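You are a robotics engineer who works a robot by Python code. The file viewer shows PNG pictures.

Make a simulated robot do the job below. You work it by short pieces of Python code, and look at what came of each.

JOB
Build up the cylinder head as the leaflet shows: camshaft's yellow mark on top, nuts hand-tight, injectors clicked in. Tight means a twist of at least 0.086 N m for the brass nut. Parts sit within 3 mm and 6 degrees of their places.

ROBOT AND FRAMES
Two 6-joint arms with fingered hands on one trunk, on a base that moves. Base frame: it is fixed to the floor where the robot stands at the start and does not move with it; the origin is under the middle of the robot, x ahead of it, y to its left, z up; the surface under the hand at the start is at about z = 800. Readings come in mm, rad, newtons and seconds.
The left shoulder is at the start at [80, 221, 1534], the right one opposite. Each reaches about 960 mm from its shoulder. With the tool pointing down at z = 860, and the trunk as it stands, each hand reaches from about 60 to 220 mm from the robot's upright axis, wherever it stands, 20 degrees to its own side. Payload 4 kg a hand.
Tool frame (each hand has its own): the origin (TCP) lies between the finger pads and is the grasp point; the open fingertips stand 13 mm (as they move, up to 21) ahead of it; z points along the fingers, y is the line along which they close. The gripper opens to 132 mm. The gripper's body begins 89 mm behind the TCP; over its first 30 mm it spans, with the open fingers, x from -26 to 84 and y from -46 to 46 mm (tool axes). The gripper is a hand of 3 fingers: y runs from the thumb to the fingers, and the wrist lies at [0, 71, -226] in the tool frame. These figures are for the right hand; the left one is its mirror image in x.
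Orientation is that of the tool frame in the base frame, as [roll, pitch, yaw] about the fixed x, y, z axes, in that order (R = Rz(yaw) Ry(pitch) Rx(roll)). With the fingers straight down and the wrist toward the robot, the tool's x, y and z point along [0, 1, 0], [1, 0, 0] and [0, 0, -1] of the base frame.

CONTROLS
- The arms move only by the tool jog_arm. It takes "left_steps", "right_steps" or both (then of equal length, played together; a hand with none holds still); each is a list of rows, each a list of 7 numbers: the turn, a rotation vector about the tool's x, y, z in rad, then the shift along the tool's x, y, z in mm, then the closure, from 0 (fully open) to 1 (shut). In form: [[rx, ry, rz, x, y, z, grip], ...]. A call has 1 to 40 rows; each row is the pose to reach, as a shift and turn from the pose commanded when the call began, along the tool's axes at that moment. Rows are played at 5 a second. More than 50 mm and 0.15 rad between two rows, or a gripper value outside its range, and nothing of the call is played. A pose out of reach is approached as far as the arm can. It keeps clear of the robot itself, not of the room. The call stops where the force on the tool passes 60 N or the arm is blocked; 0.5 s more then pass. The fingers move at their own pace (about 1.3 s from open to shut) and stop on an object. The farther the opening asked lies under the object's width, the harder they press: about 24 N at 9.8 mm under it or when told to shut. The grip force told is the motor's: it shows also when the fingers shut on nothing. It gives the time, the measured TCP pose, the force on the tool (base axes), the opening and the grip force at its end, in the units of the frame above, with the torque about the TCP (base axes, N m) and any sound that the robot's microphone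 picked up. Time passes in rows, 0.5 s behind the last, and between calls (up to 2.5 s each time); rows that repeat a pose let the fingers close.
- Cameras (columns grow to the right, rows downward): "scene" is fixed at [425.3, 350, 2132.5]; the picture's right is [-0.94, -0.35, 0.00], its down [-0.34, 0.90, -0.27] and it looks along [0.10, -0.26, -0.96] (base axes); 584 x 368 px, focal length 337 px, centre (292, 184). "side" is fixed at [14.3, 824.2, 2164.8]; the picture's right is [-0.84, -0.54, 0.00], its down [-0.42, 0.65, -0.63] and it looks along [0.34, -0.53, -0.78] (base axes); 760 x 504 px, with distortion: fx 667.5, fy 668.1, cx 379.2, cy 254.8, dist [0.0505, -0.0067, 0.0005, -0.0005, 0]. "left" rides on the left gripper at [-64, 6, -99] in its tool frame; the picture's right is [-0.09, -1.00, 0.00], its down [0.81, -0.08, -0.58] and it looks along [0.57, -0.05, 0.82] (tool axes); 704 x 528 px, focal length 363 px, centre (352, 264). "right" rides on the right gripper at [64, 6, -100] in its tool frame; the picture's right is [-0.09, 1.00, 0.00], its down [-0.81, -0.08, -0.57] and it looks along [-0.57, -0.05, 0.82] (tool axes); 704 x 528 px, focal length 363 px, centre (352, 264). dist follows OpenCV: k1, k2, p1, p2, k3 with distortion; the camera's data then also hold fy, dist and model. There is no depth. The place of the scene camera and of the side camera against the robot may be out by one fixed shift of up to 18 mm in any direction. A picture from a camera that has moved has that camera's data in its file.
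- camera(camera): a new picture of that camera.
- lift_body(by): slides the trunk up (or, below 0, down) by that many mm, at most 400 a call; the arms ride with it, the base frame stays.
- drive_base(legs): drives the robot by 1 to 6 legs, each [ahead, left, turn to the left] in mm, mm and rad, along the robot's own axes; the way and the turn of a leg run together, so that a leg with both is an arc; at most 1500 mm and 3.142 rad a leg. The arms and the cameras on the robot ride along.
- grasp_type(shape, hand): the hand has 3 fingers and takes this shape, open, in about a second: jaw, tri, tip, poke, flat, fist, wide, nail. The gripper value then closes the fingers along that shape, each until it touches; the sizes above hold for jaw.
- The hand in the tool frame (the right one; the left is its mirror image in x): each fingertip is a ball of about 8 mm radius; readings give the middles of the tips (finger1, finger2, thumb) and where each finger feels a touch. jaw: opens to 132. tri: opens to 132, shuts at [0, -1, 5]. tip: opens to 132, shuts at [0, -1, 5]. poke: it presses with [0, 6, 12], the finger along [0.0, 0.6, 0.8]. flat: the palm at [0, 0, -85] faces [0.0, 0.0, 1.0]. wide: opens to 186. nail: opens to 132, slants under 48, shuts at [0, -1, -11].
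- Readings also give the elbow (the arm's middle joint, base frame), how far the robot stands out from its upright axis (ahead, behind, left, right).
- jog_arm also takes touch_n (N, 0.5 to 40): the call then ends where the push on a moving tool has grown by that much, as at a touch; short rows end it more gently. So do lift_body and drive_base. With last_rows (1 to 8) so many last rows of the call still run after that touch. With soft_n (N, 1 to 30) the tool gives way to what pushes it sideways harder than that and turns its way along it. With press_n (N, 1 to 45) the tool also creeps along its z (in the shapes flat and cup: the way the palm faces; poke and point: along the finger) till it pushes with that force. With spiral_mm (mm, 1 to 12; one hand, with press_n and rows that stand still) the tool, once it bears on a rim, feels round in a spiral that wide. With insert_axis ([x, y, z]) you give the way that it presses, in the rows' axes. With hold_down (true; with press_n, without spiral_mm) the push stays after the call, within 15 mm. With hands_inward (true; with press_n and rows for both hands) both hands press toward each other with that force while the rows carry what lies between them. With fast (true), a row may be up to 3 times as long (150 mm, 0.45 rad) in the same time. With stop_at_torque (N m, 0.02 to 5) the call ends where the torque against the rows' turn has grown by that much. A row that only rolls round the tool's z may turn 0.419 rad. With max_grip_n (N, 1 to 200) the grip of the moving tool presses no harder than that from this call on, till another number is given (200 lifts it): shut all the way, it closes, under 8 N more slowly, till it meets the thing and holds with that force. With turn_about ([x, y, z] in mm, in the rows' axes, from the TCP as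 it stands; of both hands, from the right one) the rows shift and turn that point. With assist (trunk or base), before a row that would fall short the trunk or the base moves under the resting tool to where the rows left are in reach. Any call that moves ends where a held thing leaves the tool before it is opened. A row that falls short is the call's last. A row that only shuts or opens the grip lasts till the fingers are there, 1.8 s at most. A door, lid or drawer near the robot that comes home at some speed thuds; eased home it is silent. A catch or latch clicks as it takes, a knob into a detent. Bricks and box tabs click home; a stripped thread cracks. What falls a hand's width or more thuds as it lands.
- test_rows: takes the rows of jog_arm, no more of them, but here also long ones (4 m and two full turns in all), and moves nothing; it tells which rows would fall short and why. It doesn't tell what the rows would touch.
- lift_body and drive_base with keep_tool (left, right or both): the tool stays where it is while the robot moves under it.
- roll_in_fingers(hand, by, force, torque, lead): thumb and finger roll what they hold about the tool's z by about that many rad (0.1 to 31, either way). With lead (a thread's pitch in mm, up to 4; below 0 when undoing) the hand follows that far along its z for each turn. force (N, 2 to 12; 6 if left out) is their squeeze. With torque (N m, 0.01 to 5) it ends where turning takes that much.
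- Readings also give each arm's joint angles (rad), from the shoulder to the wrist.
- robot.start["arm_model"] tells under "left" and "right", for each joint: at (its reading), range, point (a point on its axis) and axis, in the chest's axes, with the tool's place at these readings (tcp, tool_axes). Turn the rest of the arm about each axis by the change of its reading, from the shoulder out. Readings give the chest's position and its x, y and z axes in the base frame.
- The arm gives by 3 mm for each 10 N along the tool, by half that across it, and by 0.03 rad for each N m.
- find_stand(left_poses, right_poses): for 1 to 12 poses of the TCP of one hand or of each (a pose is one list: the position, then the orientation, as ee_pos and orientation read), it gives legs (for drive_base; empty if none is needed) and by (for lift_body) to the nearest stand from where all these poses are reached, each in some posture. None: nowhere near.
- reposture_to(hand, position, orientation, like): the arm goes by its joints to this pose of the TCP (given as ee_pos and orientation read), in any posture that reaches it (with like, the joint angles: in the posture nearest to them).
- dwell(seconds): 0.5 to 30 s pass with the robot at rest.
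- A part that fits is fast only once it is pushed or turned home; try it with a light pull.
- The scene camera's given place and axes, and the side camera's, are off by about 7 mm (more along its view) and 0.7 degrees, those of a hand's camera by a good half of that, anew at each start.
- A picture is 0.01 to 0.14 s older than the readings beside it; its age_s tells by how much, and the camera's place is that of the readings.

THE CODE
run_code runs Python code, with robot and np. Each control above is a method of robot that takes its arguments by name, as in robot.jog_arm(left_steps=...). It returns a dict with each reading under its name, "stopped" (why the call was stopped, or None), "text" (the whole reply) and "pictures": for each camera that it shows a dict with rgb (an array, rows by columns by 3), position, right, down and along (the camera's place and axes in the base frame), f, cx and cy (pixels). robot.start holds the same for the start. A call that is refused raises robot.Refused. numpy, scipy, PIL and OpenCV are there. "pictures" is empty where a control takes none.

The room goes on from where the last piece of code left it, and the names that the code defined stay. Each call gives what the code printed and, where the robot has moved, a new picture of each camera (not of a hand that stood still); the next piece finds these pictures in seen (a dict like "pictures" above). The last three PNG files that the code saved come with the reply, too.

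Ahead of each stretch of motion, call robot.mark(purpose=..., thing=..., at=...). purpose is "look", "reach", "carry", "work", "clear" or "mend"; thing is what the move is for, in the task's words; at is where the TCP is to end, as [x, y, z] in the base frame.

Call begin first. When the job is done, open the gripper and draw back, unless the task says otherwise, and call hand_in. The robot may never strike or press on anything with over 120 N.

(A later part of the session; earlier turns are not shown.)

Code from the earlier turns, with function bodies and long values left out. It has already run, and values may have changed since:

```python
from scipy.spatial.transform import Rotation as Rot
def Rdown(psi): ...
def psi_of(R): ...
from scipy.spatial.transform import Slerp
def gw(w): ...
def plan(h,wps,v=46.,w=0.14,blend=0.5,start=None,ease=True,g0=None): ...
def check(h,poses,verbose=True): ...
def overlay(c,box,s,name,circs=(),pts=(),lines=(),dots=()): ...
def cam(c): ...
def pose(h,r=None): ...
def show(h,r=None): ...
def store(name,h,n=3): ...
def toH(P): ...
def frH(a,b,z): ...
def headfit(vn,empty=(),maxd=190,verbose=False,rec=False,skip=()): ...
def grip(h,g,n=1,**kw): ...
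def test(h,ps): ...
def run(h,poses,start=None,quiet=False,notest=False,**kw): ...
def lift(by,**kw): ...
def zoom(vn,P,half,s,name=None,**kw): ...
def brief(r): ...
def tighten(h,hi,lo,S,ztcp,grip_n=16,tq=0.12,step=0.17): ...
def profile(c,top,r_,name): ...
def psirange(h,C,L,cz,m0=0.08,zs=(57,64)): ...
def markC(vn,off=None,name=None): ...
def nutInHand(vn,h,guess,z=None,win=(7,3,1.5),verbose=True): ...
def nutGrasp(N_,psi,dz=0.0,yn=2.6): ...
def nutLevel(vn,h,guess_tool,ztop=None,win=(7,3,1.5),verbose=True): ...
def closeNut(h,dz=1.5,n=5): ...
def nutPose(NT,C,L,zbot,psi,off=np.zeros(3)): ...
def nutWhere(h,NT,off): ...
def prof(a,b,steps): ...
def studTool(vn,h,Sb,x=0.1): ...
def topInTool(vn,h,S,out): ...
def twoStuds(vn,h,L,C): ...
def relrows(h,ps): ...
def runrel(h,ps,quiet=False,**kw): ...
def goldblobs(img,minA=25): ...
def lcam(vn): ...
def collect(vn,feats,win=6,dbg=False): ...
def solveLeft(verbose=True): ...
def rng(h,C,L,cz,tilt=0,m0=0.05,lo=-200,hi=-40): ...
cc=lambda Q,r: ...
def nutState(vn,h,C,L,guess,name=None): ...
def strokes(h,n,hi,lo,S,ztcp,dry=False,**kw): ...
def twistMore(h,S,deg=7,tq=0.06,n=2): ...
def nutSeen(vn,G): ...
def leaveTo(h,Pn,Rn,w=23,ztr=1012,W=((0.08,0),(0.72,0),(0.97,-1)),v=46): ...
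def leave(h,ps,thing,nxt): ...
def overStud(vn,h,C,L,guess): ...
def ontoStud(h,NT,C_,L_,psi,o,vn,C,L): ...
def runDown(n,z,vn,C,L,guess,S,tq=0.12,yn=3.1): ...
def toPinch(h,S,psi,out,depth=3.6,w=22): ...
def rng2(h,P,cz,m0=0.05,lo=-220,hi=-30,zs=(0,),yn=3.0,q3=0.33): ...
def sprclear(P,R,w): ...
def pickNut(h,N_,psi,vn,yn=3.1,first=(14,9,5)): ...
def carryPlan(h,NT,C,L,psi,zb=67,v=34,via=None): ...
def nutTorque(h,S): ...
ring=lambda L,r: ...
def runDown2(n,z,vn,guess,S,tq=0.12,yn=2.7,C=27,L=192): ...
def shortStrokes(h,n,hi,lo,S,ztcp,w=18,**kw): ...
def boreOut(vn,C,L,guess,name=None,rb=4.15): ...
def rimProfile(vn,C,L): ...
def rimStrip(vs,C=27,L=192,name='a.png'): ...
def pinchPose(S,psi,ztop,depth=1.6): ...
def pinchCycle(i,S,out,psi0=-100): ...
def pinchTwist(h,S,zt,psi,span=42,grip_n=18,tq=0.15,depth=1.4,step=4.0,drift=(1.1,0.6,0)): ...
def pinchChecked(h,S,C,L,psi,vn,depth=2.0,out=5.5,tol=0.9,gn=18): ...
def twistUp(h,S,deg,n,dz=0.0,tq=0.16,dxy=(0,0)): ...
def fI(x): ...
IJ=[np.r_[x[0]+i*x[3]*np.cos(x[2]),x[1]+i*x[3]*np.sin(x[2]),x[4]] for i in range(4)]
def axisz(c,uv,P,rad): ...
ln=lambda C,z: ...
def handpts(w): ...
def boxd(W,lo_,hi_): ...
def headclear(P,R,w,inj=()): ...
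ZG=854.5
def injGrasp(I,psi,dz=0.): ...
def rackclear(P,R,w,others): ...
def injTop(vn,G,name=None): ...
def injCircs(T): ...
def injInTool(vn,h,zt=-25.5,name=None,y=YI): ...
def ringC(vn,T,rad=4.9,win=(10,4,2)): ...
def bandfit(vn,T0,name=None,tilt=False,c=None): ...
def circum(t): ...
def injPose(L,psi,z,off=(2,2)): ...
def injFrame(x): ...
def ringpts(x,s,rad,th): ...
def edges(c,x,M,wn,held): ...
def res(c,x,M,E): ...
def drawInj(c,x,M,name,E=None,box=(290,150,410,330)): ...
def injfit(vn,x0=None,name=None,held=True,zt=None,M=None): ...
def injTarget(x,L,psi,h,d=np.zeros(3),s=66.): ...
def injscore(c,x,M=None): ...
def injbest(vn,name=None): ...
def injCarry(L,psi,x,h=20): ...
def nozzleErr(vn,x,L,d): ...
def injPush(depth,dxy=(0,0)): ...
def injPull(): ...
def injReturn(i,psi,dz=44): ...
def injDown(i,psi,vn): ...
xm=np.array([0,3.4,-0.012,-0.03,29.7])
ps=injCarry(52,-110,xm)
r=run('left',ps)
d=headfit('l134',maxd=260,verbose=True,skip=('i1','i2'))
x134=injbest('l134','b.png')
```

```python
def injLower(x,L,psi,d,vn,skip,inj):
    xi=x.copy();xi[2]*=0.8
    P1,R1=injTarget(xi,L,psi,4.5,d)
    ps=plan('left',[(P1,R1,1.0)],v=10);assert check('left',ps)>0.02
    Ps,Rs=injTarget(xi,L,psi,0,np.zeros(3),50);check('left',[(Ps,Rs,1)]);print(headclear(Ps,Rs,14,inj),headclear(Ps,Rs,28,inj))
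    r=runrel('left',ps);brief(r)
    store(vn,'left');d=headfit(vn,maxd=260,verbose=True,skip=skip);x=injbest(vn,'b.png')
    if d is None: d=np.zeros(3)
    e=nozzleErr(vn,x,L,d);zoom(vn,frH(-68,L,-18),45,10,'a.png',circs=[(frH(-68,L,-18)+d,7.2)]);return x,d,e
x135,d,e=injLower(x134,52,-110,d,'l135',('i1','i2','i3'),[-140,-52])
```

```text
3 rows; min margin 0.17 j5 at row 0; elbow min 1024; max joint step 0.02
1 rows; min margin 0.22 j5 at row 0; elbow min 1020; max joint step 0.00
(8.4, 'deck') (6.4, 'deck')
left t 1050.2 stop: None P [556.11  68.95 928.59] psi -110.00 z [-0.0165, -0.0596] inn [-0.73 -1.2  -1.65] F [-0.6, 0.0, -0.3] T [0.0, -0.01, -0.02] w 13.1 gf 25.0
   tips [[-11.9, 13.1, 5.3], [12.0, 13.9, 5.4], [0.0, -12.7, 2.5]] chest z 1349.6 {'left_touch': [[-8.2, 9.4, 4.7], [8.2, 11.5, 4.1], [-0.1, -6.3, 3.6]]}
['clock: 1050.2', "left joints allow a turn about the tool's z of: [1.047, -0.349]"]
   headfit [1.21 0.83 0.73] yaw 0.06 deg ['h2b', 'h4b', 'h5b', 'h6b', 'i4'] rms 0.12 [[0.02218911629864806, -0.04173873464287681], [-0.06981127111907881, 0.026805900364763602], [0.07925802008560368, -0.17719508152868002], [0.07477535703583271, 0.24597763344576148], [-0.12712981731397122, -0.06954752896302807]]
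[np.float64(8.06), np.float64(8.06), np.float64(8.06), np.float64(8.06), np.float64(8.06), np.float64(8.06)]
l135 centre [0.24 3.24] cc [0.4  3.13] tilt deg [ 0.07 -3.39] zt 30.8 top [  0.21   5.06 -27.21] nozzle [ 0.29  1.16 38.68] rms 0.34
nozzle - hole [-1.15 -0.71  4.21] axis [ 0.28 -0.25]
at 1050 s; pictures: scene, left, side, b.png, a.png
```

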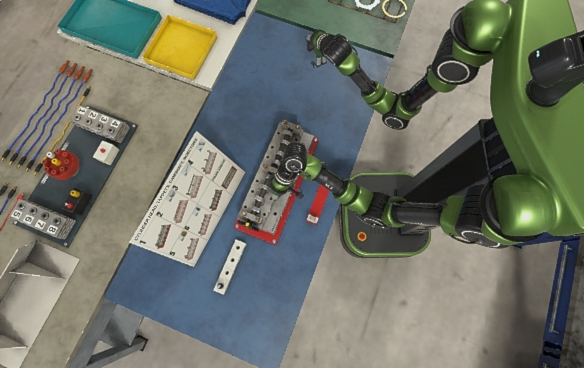

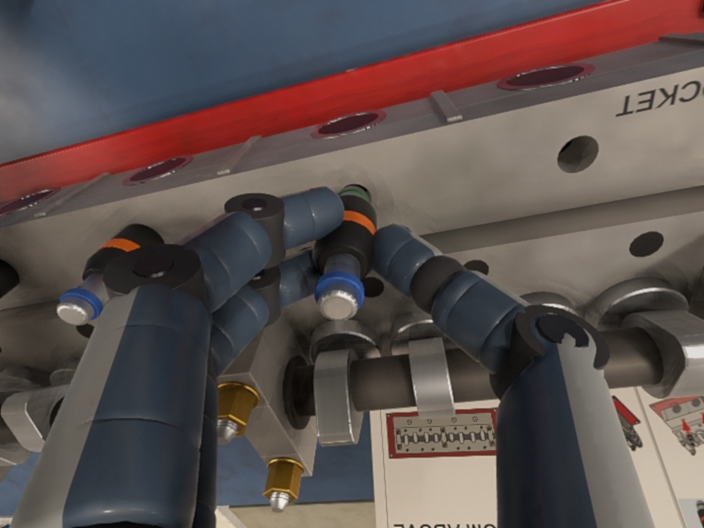

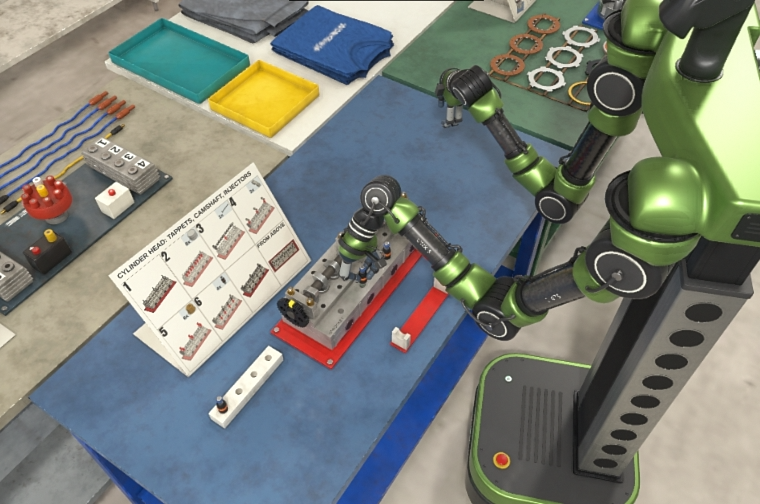

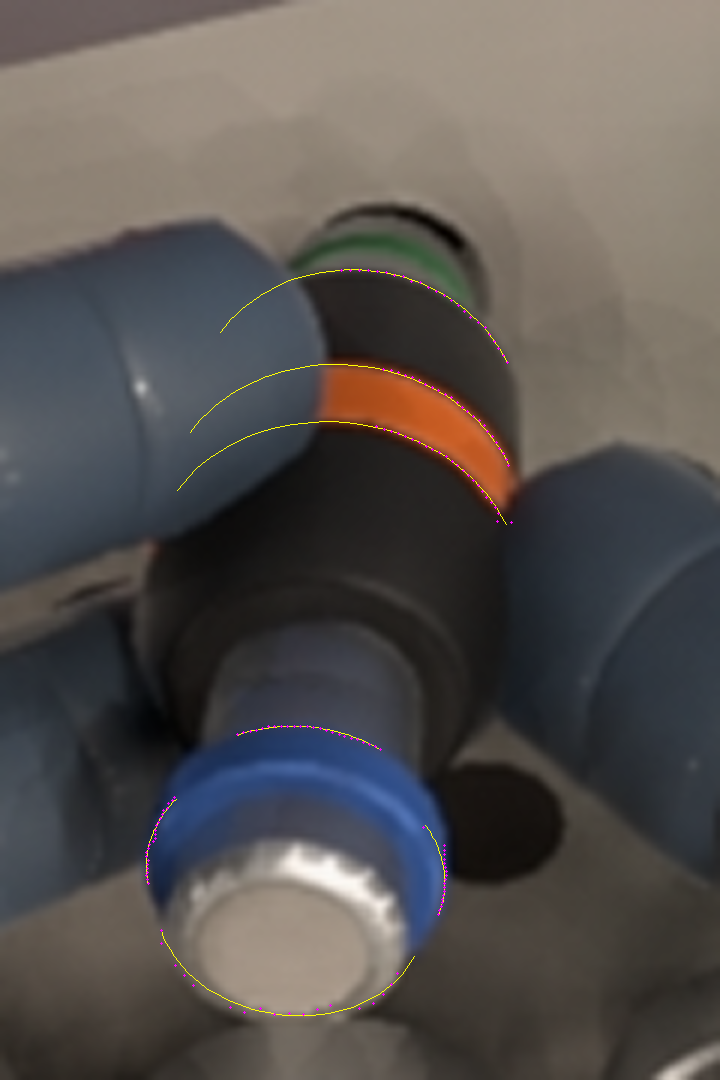

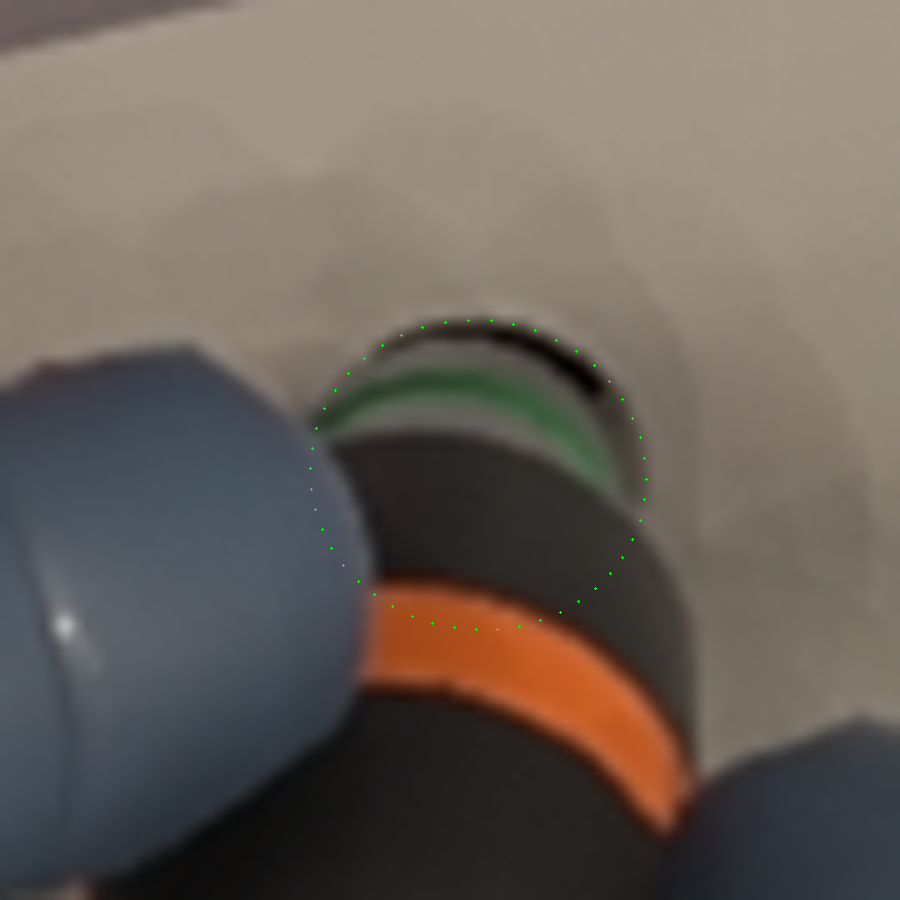

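```python
def injPush(depth,dxy=(0,0)):
    P,R=pose('left');s=np.r_[dxy,0]
    zs=[1.2,4.5,8,11.5,14.5]+list(np.arange(depth-3,depth+5.6,1.9))
    robot.mark(purpose='work',thing='injector',at=[float(x) for x in P+s-[0,0,depth]])
    r=runrel('left',[(P+s+[0,0,-z],R,1.0) for z in zs],touch_n=5);brief(r);print(toH(pose('left')[0]));return r
def injSeat(e,L,v1,v2,skip):
    r=injPush(e[2]+15.3,-0.9*e[:2])
    store(v1,'left');d=headfit(v1,maxd=260,skip=skip);x=injbest(v1,'b.png');nozzleErr(v1,x,L,d if d is not None else np.zeros(3))
    if 'snap' in str(r.get('heard')):
        r=injPull();store(v2,'left');d=headfit(v2,maxd=260,skip=skip);x=injbest(v2,'c.png');nozzleErr(v2,x,L,d if d is not None else np.zeros(3))
injSeat(e,52,'l136','l137',('i1','i2','i3'))
```

```text
left t 1052.7 stop: stopped in row 10 (left hand): the force on the tool changed by as much as was asked; the commanded pose now lies on the row's line, as far along as the tool got P [556.62  69.16 908.48] psi -109.99 z [-0.0159, -0.0588] inn [-0.8  -0.85 -2.61] F [0.1, 0.0, -1.0] T [0.01, 0.0, 0.02] w 13.1 gf 24.4
   tips [[-12.1, 11.6, 5.2], [12.0, 13.9, 5.4], [0.0, -12.7, 2.5]] chest z 1349.5 {'left_touch': [[-7.6, 9.4, 5.0], [7.7, 10.6, 3.6], [-0.7, -7.1, 2.8]], 'heard': 'snap', 'stopped in row 10 (left hand)': "the force on the tool changed by as much as was asked; the commanded pose now lies on the row's line, as far along as the tool got"}
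['clock: 1052.7', "left joints allow a turn about the tool's z of: [1.047, -0.349]", 'heard: snap', "stopped in row 10 (left hand): the force on the tool changed by as much as was asked; the commanded pose now lies on the row's line, as far along as the tool got"]
[-66.74  55.85   5.36]
   headfit [ 0.99  0.43 -0.71] yaw 0.06 deg ['h2b', 'h4b', 'h6b', 'i4'] rms 0.08 
[np.float64(8.08), np.float64(8.08), np.float64(8.08), np.float64(8.08), np.float64(8.08), np.float64(8.08)]
l136 centre [0.77 3.06] cc [0.89 2.91] tilt deg [-0.7  -3.39] zt 29.8 top [  1.13   4.83 -26.25] nozzle [ 0.33  0.92 39.63] rms 0.28
nozzle - hole [ -0.29   0.08 -15.43] axis [-0.41  0.05]
left t 1054.0 stop: stopped in row 4 (left hand): the force on the tool changed by as much as was asked; the commanded pose now lies on the row's line, as far along as the tool got P [556.41  69.02 908.54] psi -109.97 z [-0.0153, -0.0582] inn [-0.42 -0.61  0.01] F [0.0, -0.6, -0.9] T [0.0, 0.03, 0.01] w 13.0 gf 24.1
   tips [[-12.1, 11.6, 5.2], [12.0, 13.9, 5.4], [0.0, -12.7, 2.5]] chest z 1349.6 {'left_touch': [[-7.8, 8.9, 5.3], [8.4, 10.5, 4.1], [0.2, -6.7, 2.5]], 'stopped in row 4 (left hand)': "the force on the tool changed by as much as was asked; the commanded pose now lies on the row's line, as far along as the tool got"}
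['clock: 1054.0', "left joints allow a turn about the tool's z of: [1.047, -0.349]", "stopped in row 4 (left hand): the force on the tool changed by as much as was asked; the commanded pose now lies on the row's line, as far along as the tool got"]
[-66.94  55.71   5.41]
   headfit [ 0.77  0.33 -0.72] yaw 0.07 deg ['h2b', 'h4b', 'h6b', 'i4'] rms 0.10 
[np.float64(8.0), np.float64(8.0), np.float64(8.0), np.float64(8.0), np.float64(8.0), np.float64(8.0)]
l137 centre [0.67 3.06] cc [0.89 2.91] tilt deg [-0.72 -3.27] zt 29.9 top [  1.05   4.76 -26.31] nozzle [ 0.22  1.   39.57] rms 0.27
nozzle - hole [ -0.38   0.05 -15.31] axis [-0.44 -0.02]
at 1054 s; pictures: scene, left, side, b.png, c.png
```

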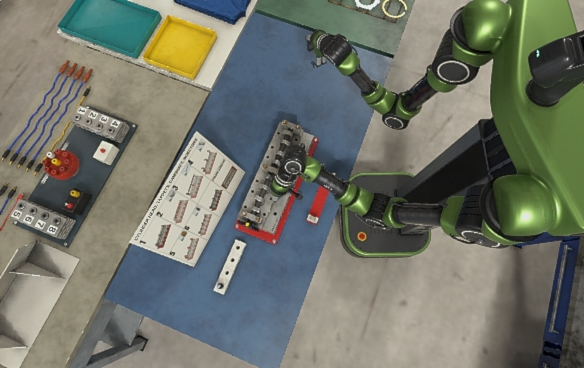

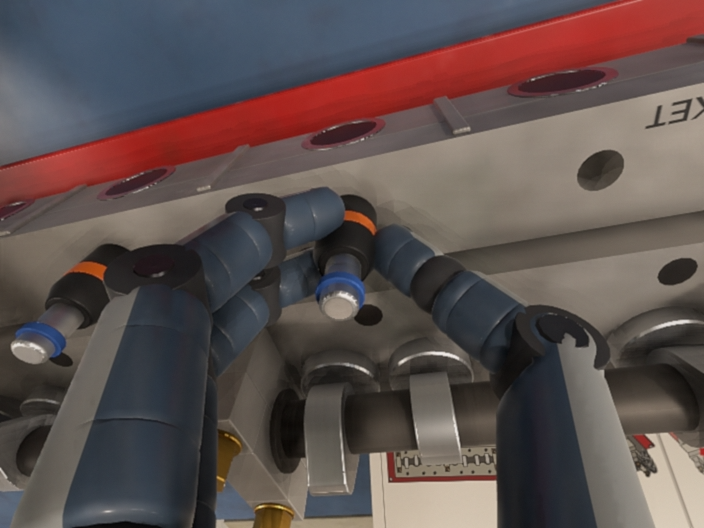

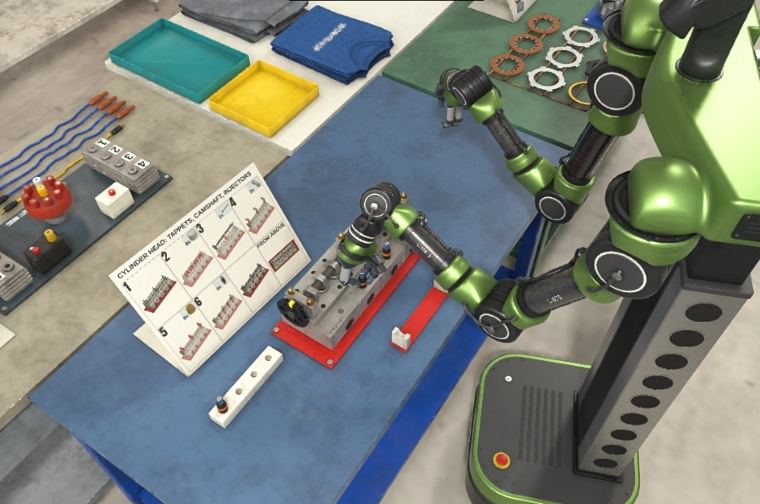

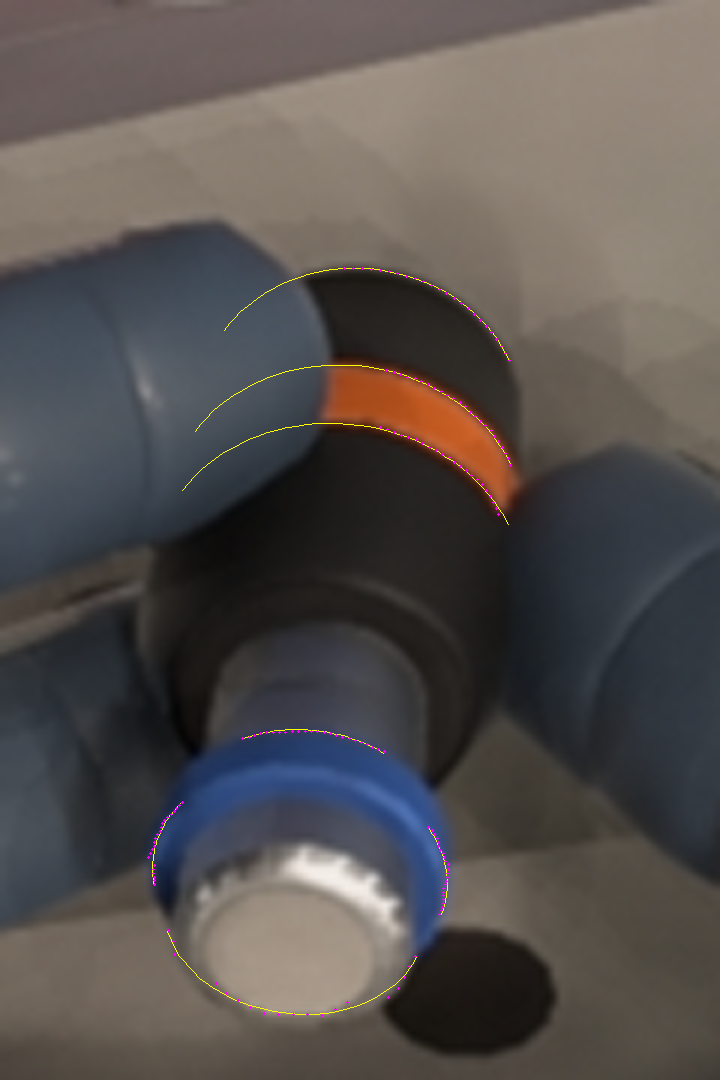

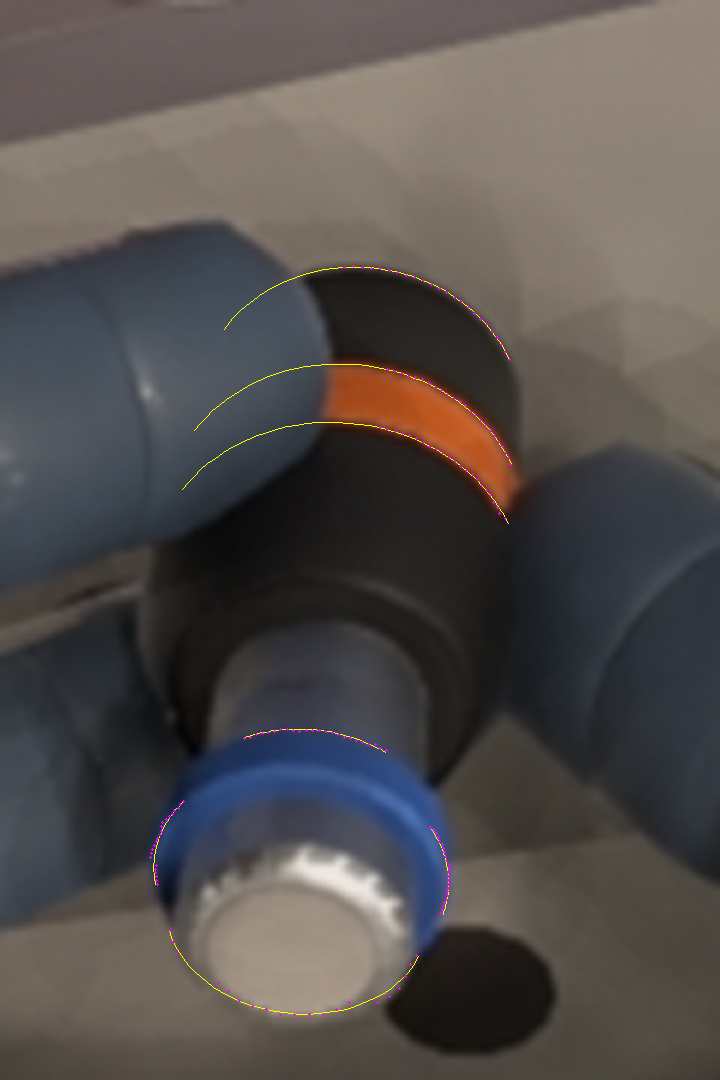

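```python
for cz in(1325,1320,1315,1310):
    print(cz,'pick4',rng2('left',np.r_[IJ[3][:2],ZG],cz,zs=(0,44)),'| h4',rng2('left',frH(-68,140,7),cz,zs=(0,25)),rng2('left',frH(-68,140,7),cz,zs=(40,)),'| high',rng2('left',frH(-76,190,78),cz))
ps=injReturn(3,-124,44+32);m=check('left',ps);cl=[headclear(p,R,28,[-140,-52]) for p,R,g in ps];print(cl);print(test('left',ps))
print([rackclear(p,R,28,IJ[3:]) for p,R,g in ps])
```

```text
1325 pick4 -122..-138(16) -156..-170(14) | h4 -90..-156(66) -182..-220(38) -94..-156(62) -182..-220(38) | high -94..-150(56) -178..-220(42)
1320 pick4 -120..-138(18) -156..-174(18) | h4 -92..-156(64) -182..-220(38) -94..-156(62) -184..-220(36) | high -96..-150(54) -178..-220(42)
1315 pick4 -116..-138(22) -156..-176(20) | h4 -92..-156(64) -182..-220(38) -96..-156(60) -184..-220(36) | high -96..-150(54) -178..-220(42)
1310 pick4 -114..-136(22) -156..-178(22) | h4 -94..-156(62) -182..-220(38) -96..-156(60) -184..-220(36) | high -98..-150(52) -178..-220(42)
15 rows; min margin 0.16 j5 at row 3; elbow min 1020; max joint step 0.27
[(6.4, 'deck'), (13.7, 'deck'), (24.1, 'cap0'), (35.5, 'nut0'), (43.5, 'cam'), (25.6, 'nut192'), (23.5, 'nut192'), (29.8, 'nut192'), (34.8, 'spr'), (47.0, 'spr'), (68.4, 'spr'), (94.4, 'spr'), (126.7, 'spr'), (159.3, 'spr'), (170.6, 'spr')]
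True
[99.0, 99.0, 99.0, 99.0, 99.0, 99.0, 99.0, 99.0, 99.0, 99.0, 99.0, 85.5, 59.3, 45.2, 40.4]
at 1054 s; pictures: scene, side
```

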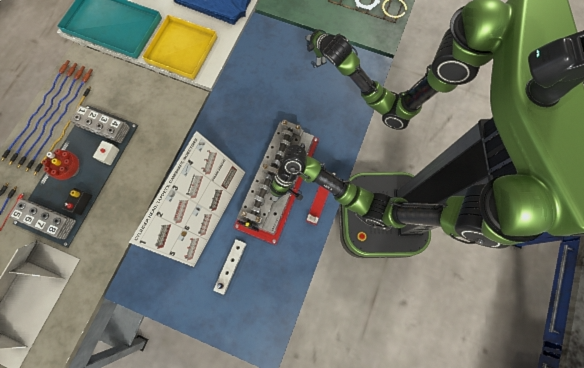

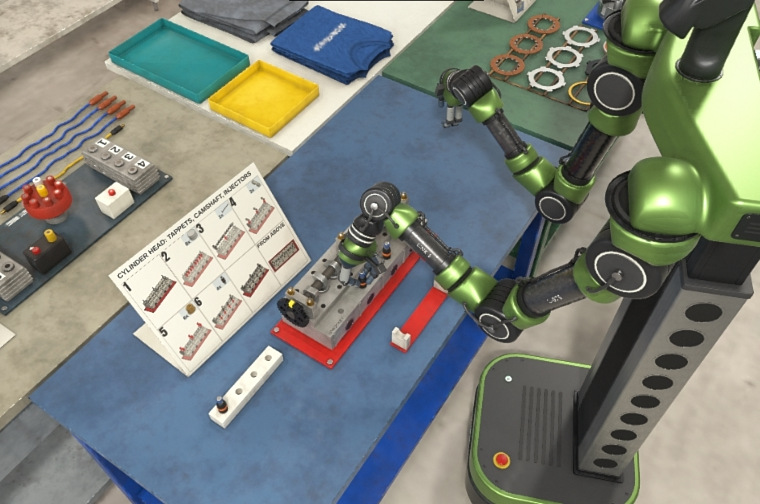

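```python
ps=injReturn(3,-122,44+40);m=check('left',ps);assert m>0.03
r=leave('left',ps,'injector','injector');brief(r)
if r['stopped'] is None:
    robot.mark(purpose='reach',thing='injector',at=[float(x) for x in injGrasp(IJ[3],-122,44)[0]])
    r=lift(-40);show('left');show('right')
store('l138','left');T=injTop('l138',IJ[3],'a.png')
```

```text
15 rows; min margin 0.16 j5 at row 3; elbow min 1020; max joint step 0.27
left t 1055.4 stop: None P [556.37  69.   908.6 ] psi -109.97 z [-0.0151, -0.058] inn [-0.31 -0.18  0.41] F [-1.6, -0.1, 0.6] T [0.0, -0.02, 0.0] w 28.7 gf 0.0
   tips [[-11.3, 22.3, 4.6], [12.5, 23.1, 4.6], [-0.4, -22.3, 3.2]] chest z 1349.6 {'left_mean force': [0.03, -0.3, -0.27], 'right_mean force': [0.03, 0.09, -0.08]}
left t 1058.9 stop: None P [653.17 470.23 936.9 ] psi -121.91 z [-0.0033, 0.0007] inn [ 2.08  1.83 -2.29] F [0.2, 0.9, -1.4] T [0.02, 0.01, 0.01] w 28.9 gf 0.1
   tips [[-11.3, 22.3, 4.6], [12.5, 23.1, 4.6], [-0.4, -22.3, 3.2]] chest z 1348.9 {}
['clock: 1058.9', "left joints allow a turn about the tool's z of: [0.175, -0.349]"]
lift None [42.1, -176.2, 1309.6] [-562.0, 278.0] 1060.1
left t 1060.1 stop: None P [652.54 470.62 897.25] psi -121.90 z [-0.0023, 0.0014] inn [ 1.95 -0.43  1.12] F [0.3, -0.2, 0.2] T [0.01, -0.02, 0.0] w 28.9 gf 0.2
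   tips [[-11.3, 22.3, 4.6], [12.5, 23.1, 4.6], [-0.4, -22.3, 3.2]] chest z 1309.6 {}
right t 1060.1 stop: None P [ 639.12 -473.01  948.07] psi 139.91 z [0.2596, -0.2197] inn [-0.52 -1.22  0.74] F [0.6, 0.6, 0.1] T [-0.02, 0.03, -0.01] w 39.3 gf 0.0
   tips [[11.7, 27.7, 5.4], [-12.3, 27.9, 4.8], [-0.1, -29.1, 3.5]] chest z 1309.6 {}
l138 top [650.04 466.29 880.  ] [ 5.08  0.23 46.  ]
at 1060 s; pictures: scene, right, left, side, a.png
```

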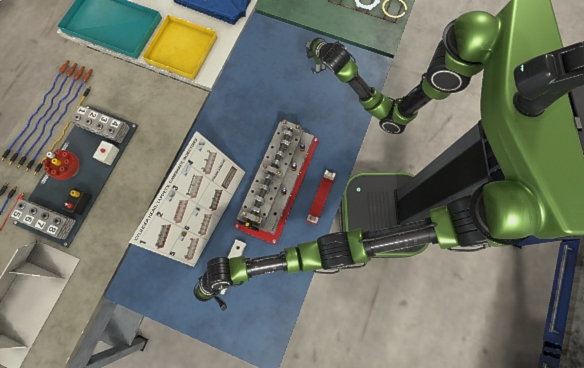

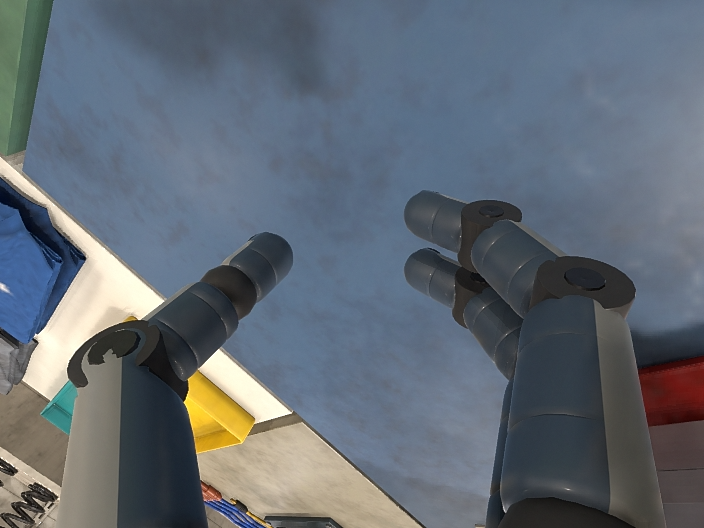

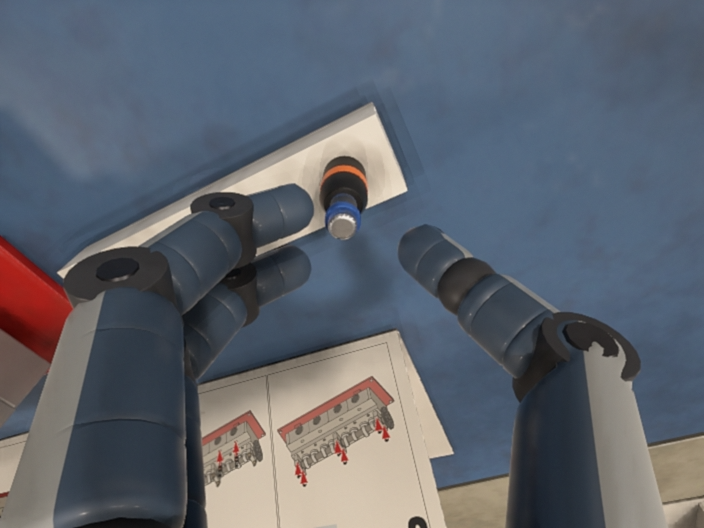

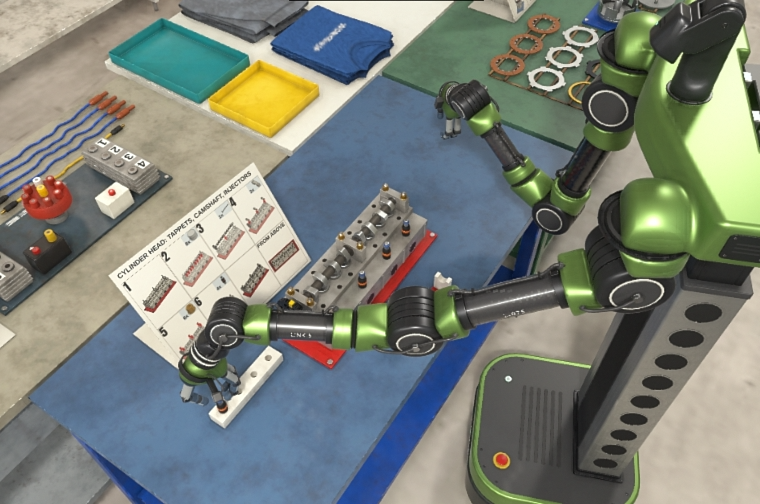

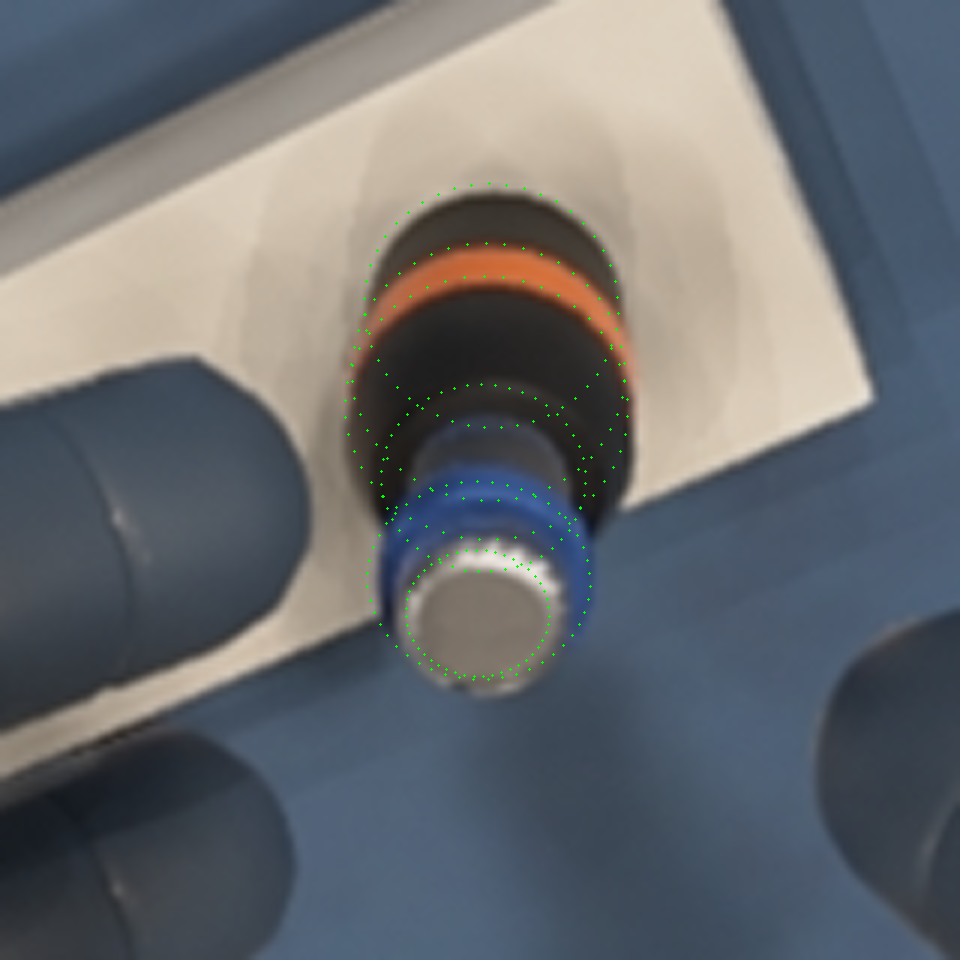

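```python
IJ[3]=np.array([650.6,466.3,880.])
injDown(3,-122,'l139')
```

```text
4 rows; min margin 0.40 j3 at row 3; elbow min 1141; max joint step 0.08
left t 1061.9 stop: None P [651.74 468.2  854.1 ] psi -122.04 z [0.0, -0.0011] inn [-0.32 -0.19 -1.61] F [0.3, -0.4, -0.2] T [-0.01, -0.02, 0.03] w 28.9 gf 0.1
   tips [[-11.3, 22.3, 4.6], [12.5, 23.1, 4.6], [-0.4, -22.3, 3.2]] chest z 1309.6 {}
['clock: 1061.9', "left joints allow a turn about the tool's z of: [0.175, -0.175]"]
l139 top [650.61 466.7  880.  ] [ 5.07  0.46 64.  ]
top in tool [ -0.14   1.9  -25.9 ]
at 1062 s; pictures: scene, left, side, a.png
```

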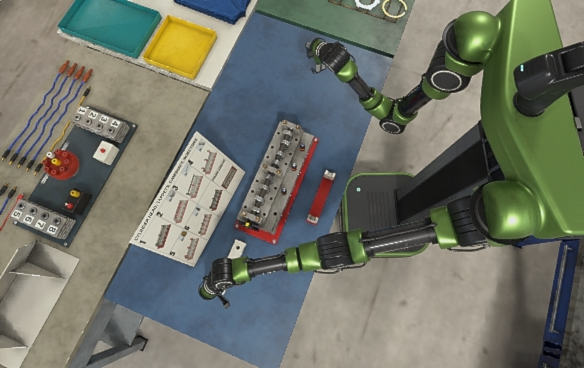

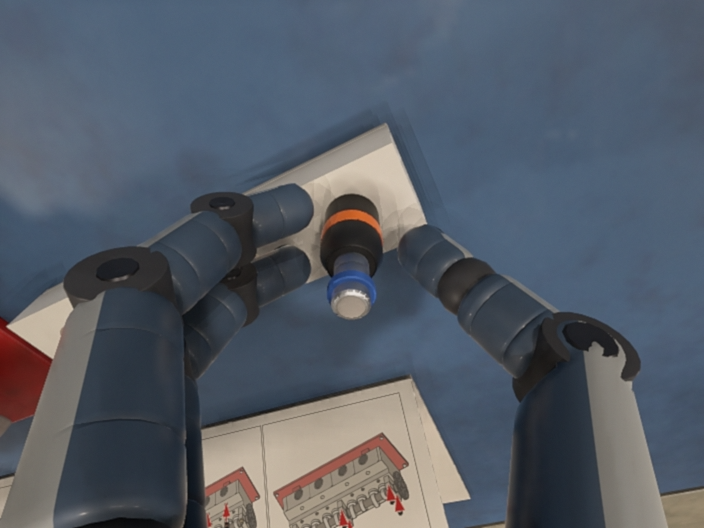

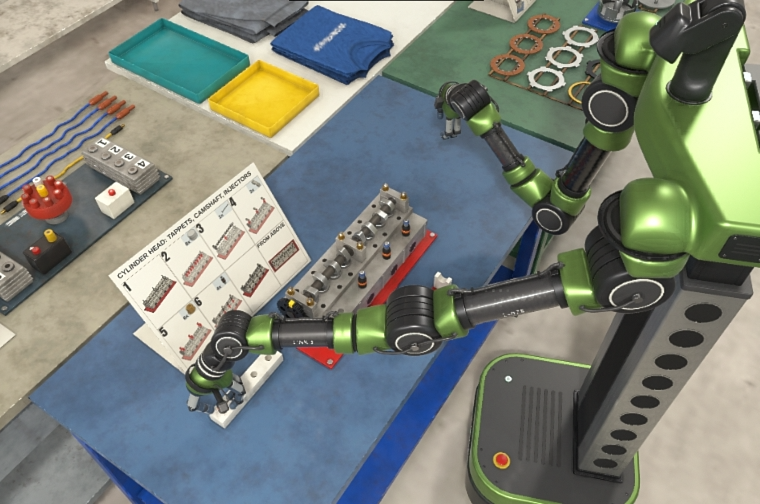

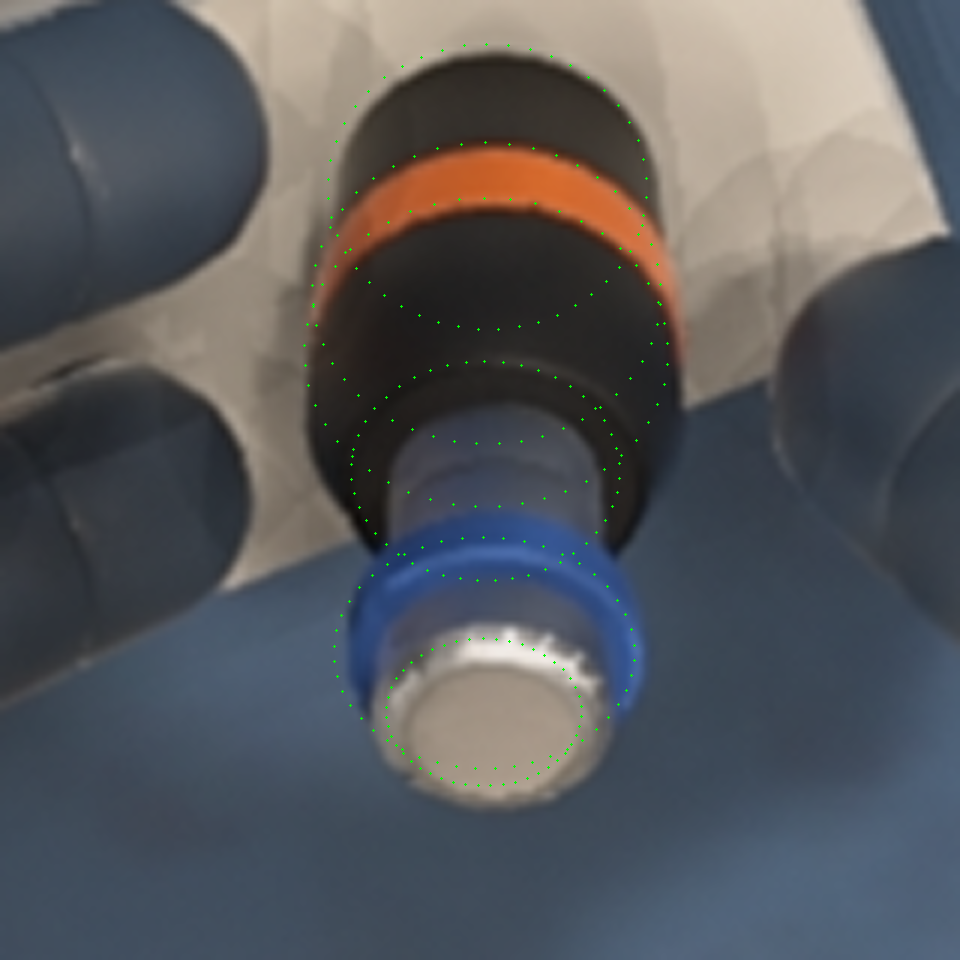

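```python
r=grip('left',1.0,2);brief(r)
store('l140','left');x140=injbest('l140','a.png')
xm=np.array([0.3,3.2,-0.008,-0.04,29.8])
P,R=pose('left');Ph,Rh=injTarget(xm,140,-102,20);R0=Rdown(psi_of(R));SL=Slerp([0,1],Rot.from_matrix([R0,Rh]))
ps=plan('left',[(P+[0,0,24],R0,1.0)],v=12,ease=False)+plan('left',[(P+[0,0,70],R0,1.0),(frH(-78,262,80),SL(0.65).as_matrix(),1.0),(frH(-80,180,74),Rh,1.0),(Ph+[-3,0,12],Rh,1.0),(Ph,Rh,1.0)],v=36,start=(P+[0,0,24],R0),blend=0.5)
check('left',ps);print(test('left',ps))
for p,R,g in ps: print(np.round(toH(p)),round(psi_of(R)),'head',headclear(p,R,15,[-140,-52,52]))
```

```text
left t 1063.3 stop: None P [651.74 468.18 853.93] psi -122.06 z [0.0001, -0.0016] inn [-0.02 -0.14 -1.1 ] F [0.6, 0.7, 0.6] T [0.01, 0.04, 0.01] w 13.6 gf 24.0
   tips [[-12.3, 13.7, 5.3], [11.3, 14.1, 5.0], [1.0, -12.8, 3.1]] chest z 1309.6 {'left_mean force': [-0.2, -0.06, 0.04], 'left_touch': [[-8.0, 8.9, 5.5], [7.6, 10.0, 3.4], [0.1, -7.1, 3.1]], 'right_mean force': [0.11, 0.0, 0.13]}
['clock: 1063.3', "left joints allow a turn about the tool's z of: [0.175, -0.175]"]
[np.float64(8.21), np.float64(8.2), np.float64(8.2), np.float64(8.2), np.float64(8.2), np.float64(8.2)]
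l140 centre [0.2  3.22] cc [-0.32  3.13] tilt deg [-0.22 -4.74] zt 30.3 top [  0.31   5.72 -26.66] nozzle [ 0.06  0.28 39.12] rms 0.29
15 rows; min margin 0.08 j5 at row 12; elbow min 999; max joint step 0.20
True
[ 20. 457. -37.] -122 head (175.0, 'cam')
[ 20. 457. -25.] -122 head (174.9, 'cam')
[ 20. 456.  -5.] -122 head (174.4, 'cam')
[ 15. 446.  20.] -121 head (164.3, 'spr')
[  2. 420.  32.] -120 head (138.0, 'spr')
[-13. 390.  41.] -118 head (109.8, 'spr')
[-28. 361.  50.] -116 head (84.5, 'spr')
[-43. 332.  59.] -114 head (65.1, 'spr')
[-58. 302.  68.] -112 head (49.8, 'spr')
[-71. 272.  76.] -110 head (38.9, 'spr')
[-78. 240.  78.] -107 head (35.6, 'nut192')
[-79. 207.  76.] -104 head (29.2, 'nut192')
[-77. 174.  69.] -102 head (30.5, 'nut192')
[-71. 149.  51.] -102 head (20.8, 'nut192')
[-68. 143.  42.] -102 head (15.9, 'nut192')
at 1063 s; pictures: scene, left, side, a.png
```

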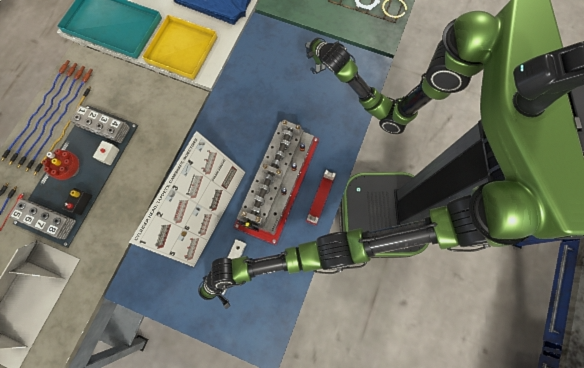

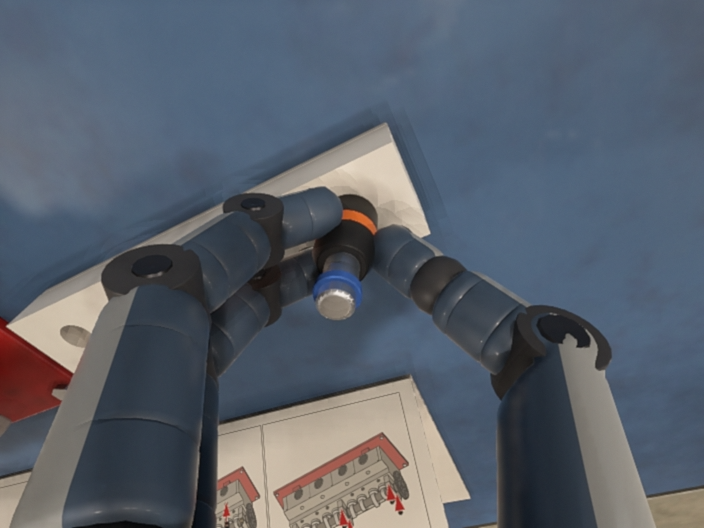

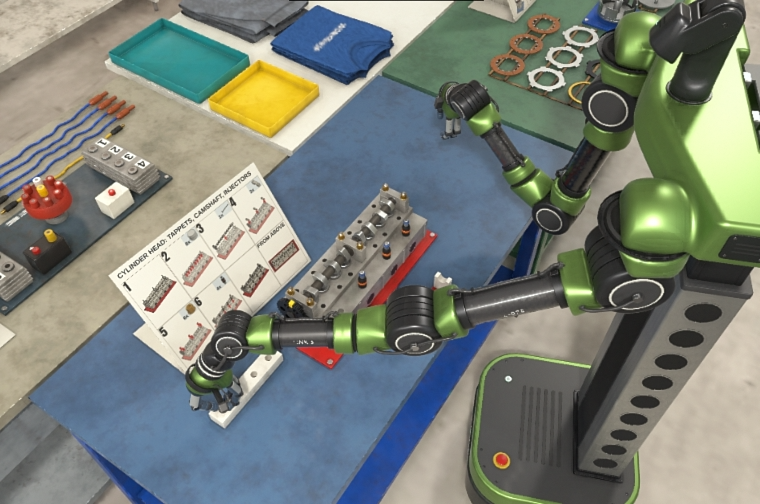

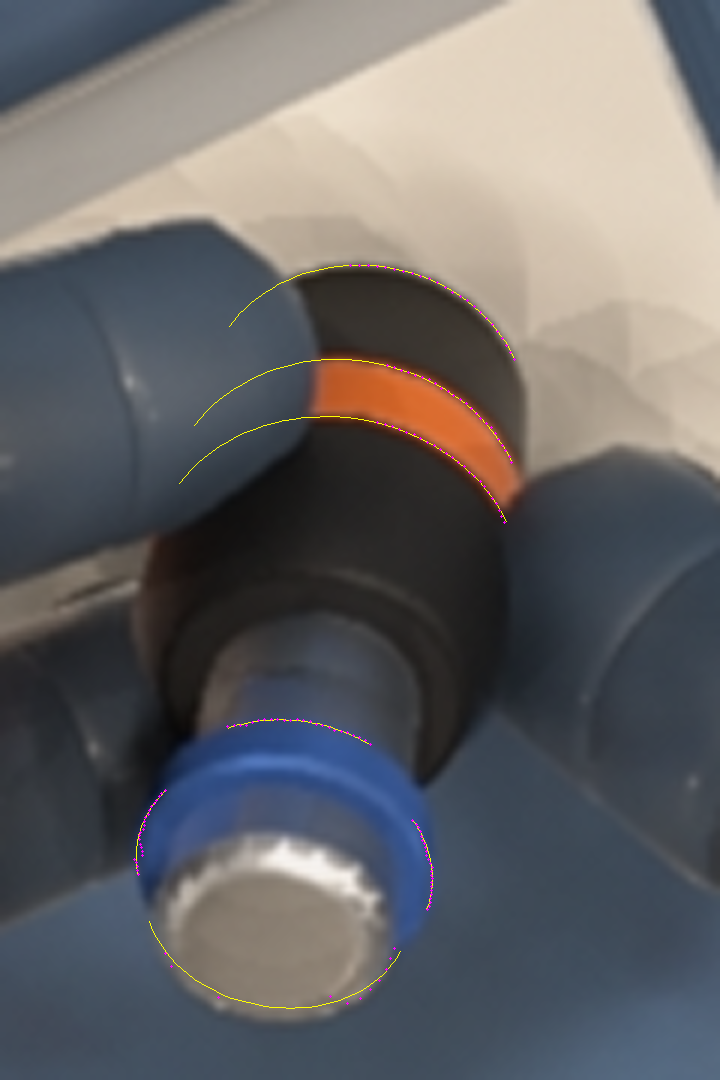

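```python
xm=np.array([0.2,3.2,-0.006,-0.06,30.0])
P,R=pose('left');T,a,_,_=injFrame(x140);N=P+R@(T+58*a)
Ph,Rh=injTarget(xm,140,-102,20);R0=injTarget(xm,140,psi_of(R),20)[1];SL=Slerp([0,1],Rot.from_matrix([R0,Rh]))
P0=N-R0@(T+58*a);print(P0-P)
psA=[(P0+[0,0,z],R0,1.0) for z in(3,8,13,18,23)];print(check('left',psA))
robot.mark(purpose='carry',thing='injector',at=[float(x) for x in injTarget(xm,140,-102,0,np.zeros(3),50)[0]])
r=runrel('left',psA,touch_n=3);brief(r)
store('l141','left');x141=injbest('l141');overlay(cam('l141'),(0,0,704,528),1,'a.png')
if r['stopped'] is None and abs(r['left_ft_force'][2])<1.8:
    P,R=pose('left');xm=x141.copy();xm[2]*=0.8;Ph,Rh=injTarget(xm,140,-102,20);SL=Slerp([0,1],Rot.from_matrix([R,Rh]))
    ps=plan('left',[(P+[0,0,46],R,1.0),(frH(-78,262,80),SL(0.65).as_matrix(),1.0),(frH(-80,180,74),Rh,1.0),(Ph+[-3,0,12],Rh,1.0),(Ph,Rh,1.0)],v=36,blend=0.5)
    print(check('left',ps),min(headclear(p,R,15,[-140,-52,52]) for p,R,g in ps))
```

```text
[ 0.83  1.63 -0.11]
5 rows; min margin -1.00 j-1 at row 0; elbow min 1196; max joint step 0.00
-1
left t 1065.2 stop: None P [652.64 469.57 876.81] psi -122.10 z [-0.0262, -0.0536] inn [ 0.27 -0.95 -0.06] F [-0.4, -0.2, -1.4] T [-0.03, 0.04, 0.0] w 13.6 gf 24.6
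   tips [[-12.3, 13.7, 5.3], [11.3, 14.1, 5.0], [1.0, -12.8, 3.1]] chest z 1312.4 {'left_touch': [[-7.8, 8.2, 4.6], [7.3, 10.6, 4.0], [-0.7, -7.2, 2.3]]}
['clock: 1065.2', "left joints allow a turn about the tool's z of: [0.175, 0.0]"]
[np.float64(8.02), np.float64(8.01), np.float64(8.01), np.float64(8.01), np.float64(8.01), np.float64(8.01)]
l141 centre [-0.    3.06] cc [-0.32  3.13] tilt deg [ 0.   -4.19] zt 30.7 top [ -0.    5.3 -27.1] nozzle [-0.    0.48 38.73] rms 0.29
13 rows; min margin 0.06 j5 at row 10; elbow min 1004; max joint step 0.25
0.06383648547108978 (14.6, 'nut192')
at 1065 s; pictures: scene, left, side, a.png
```

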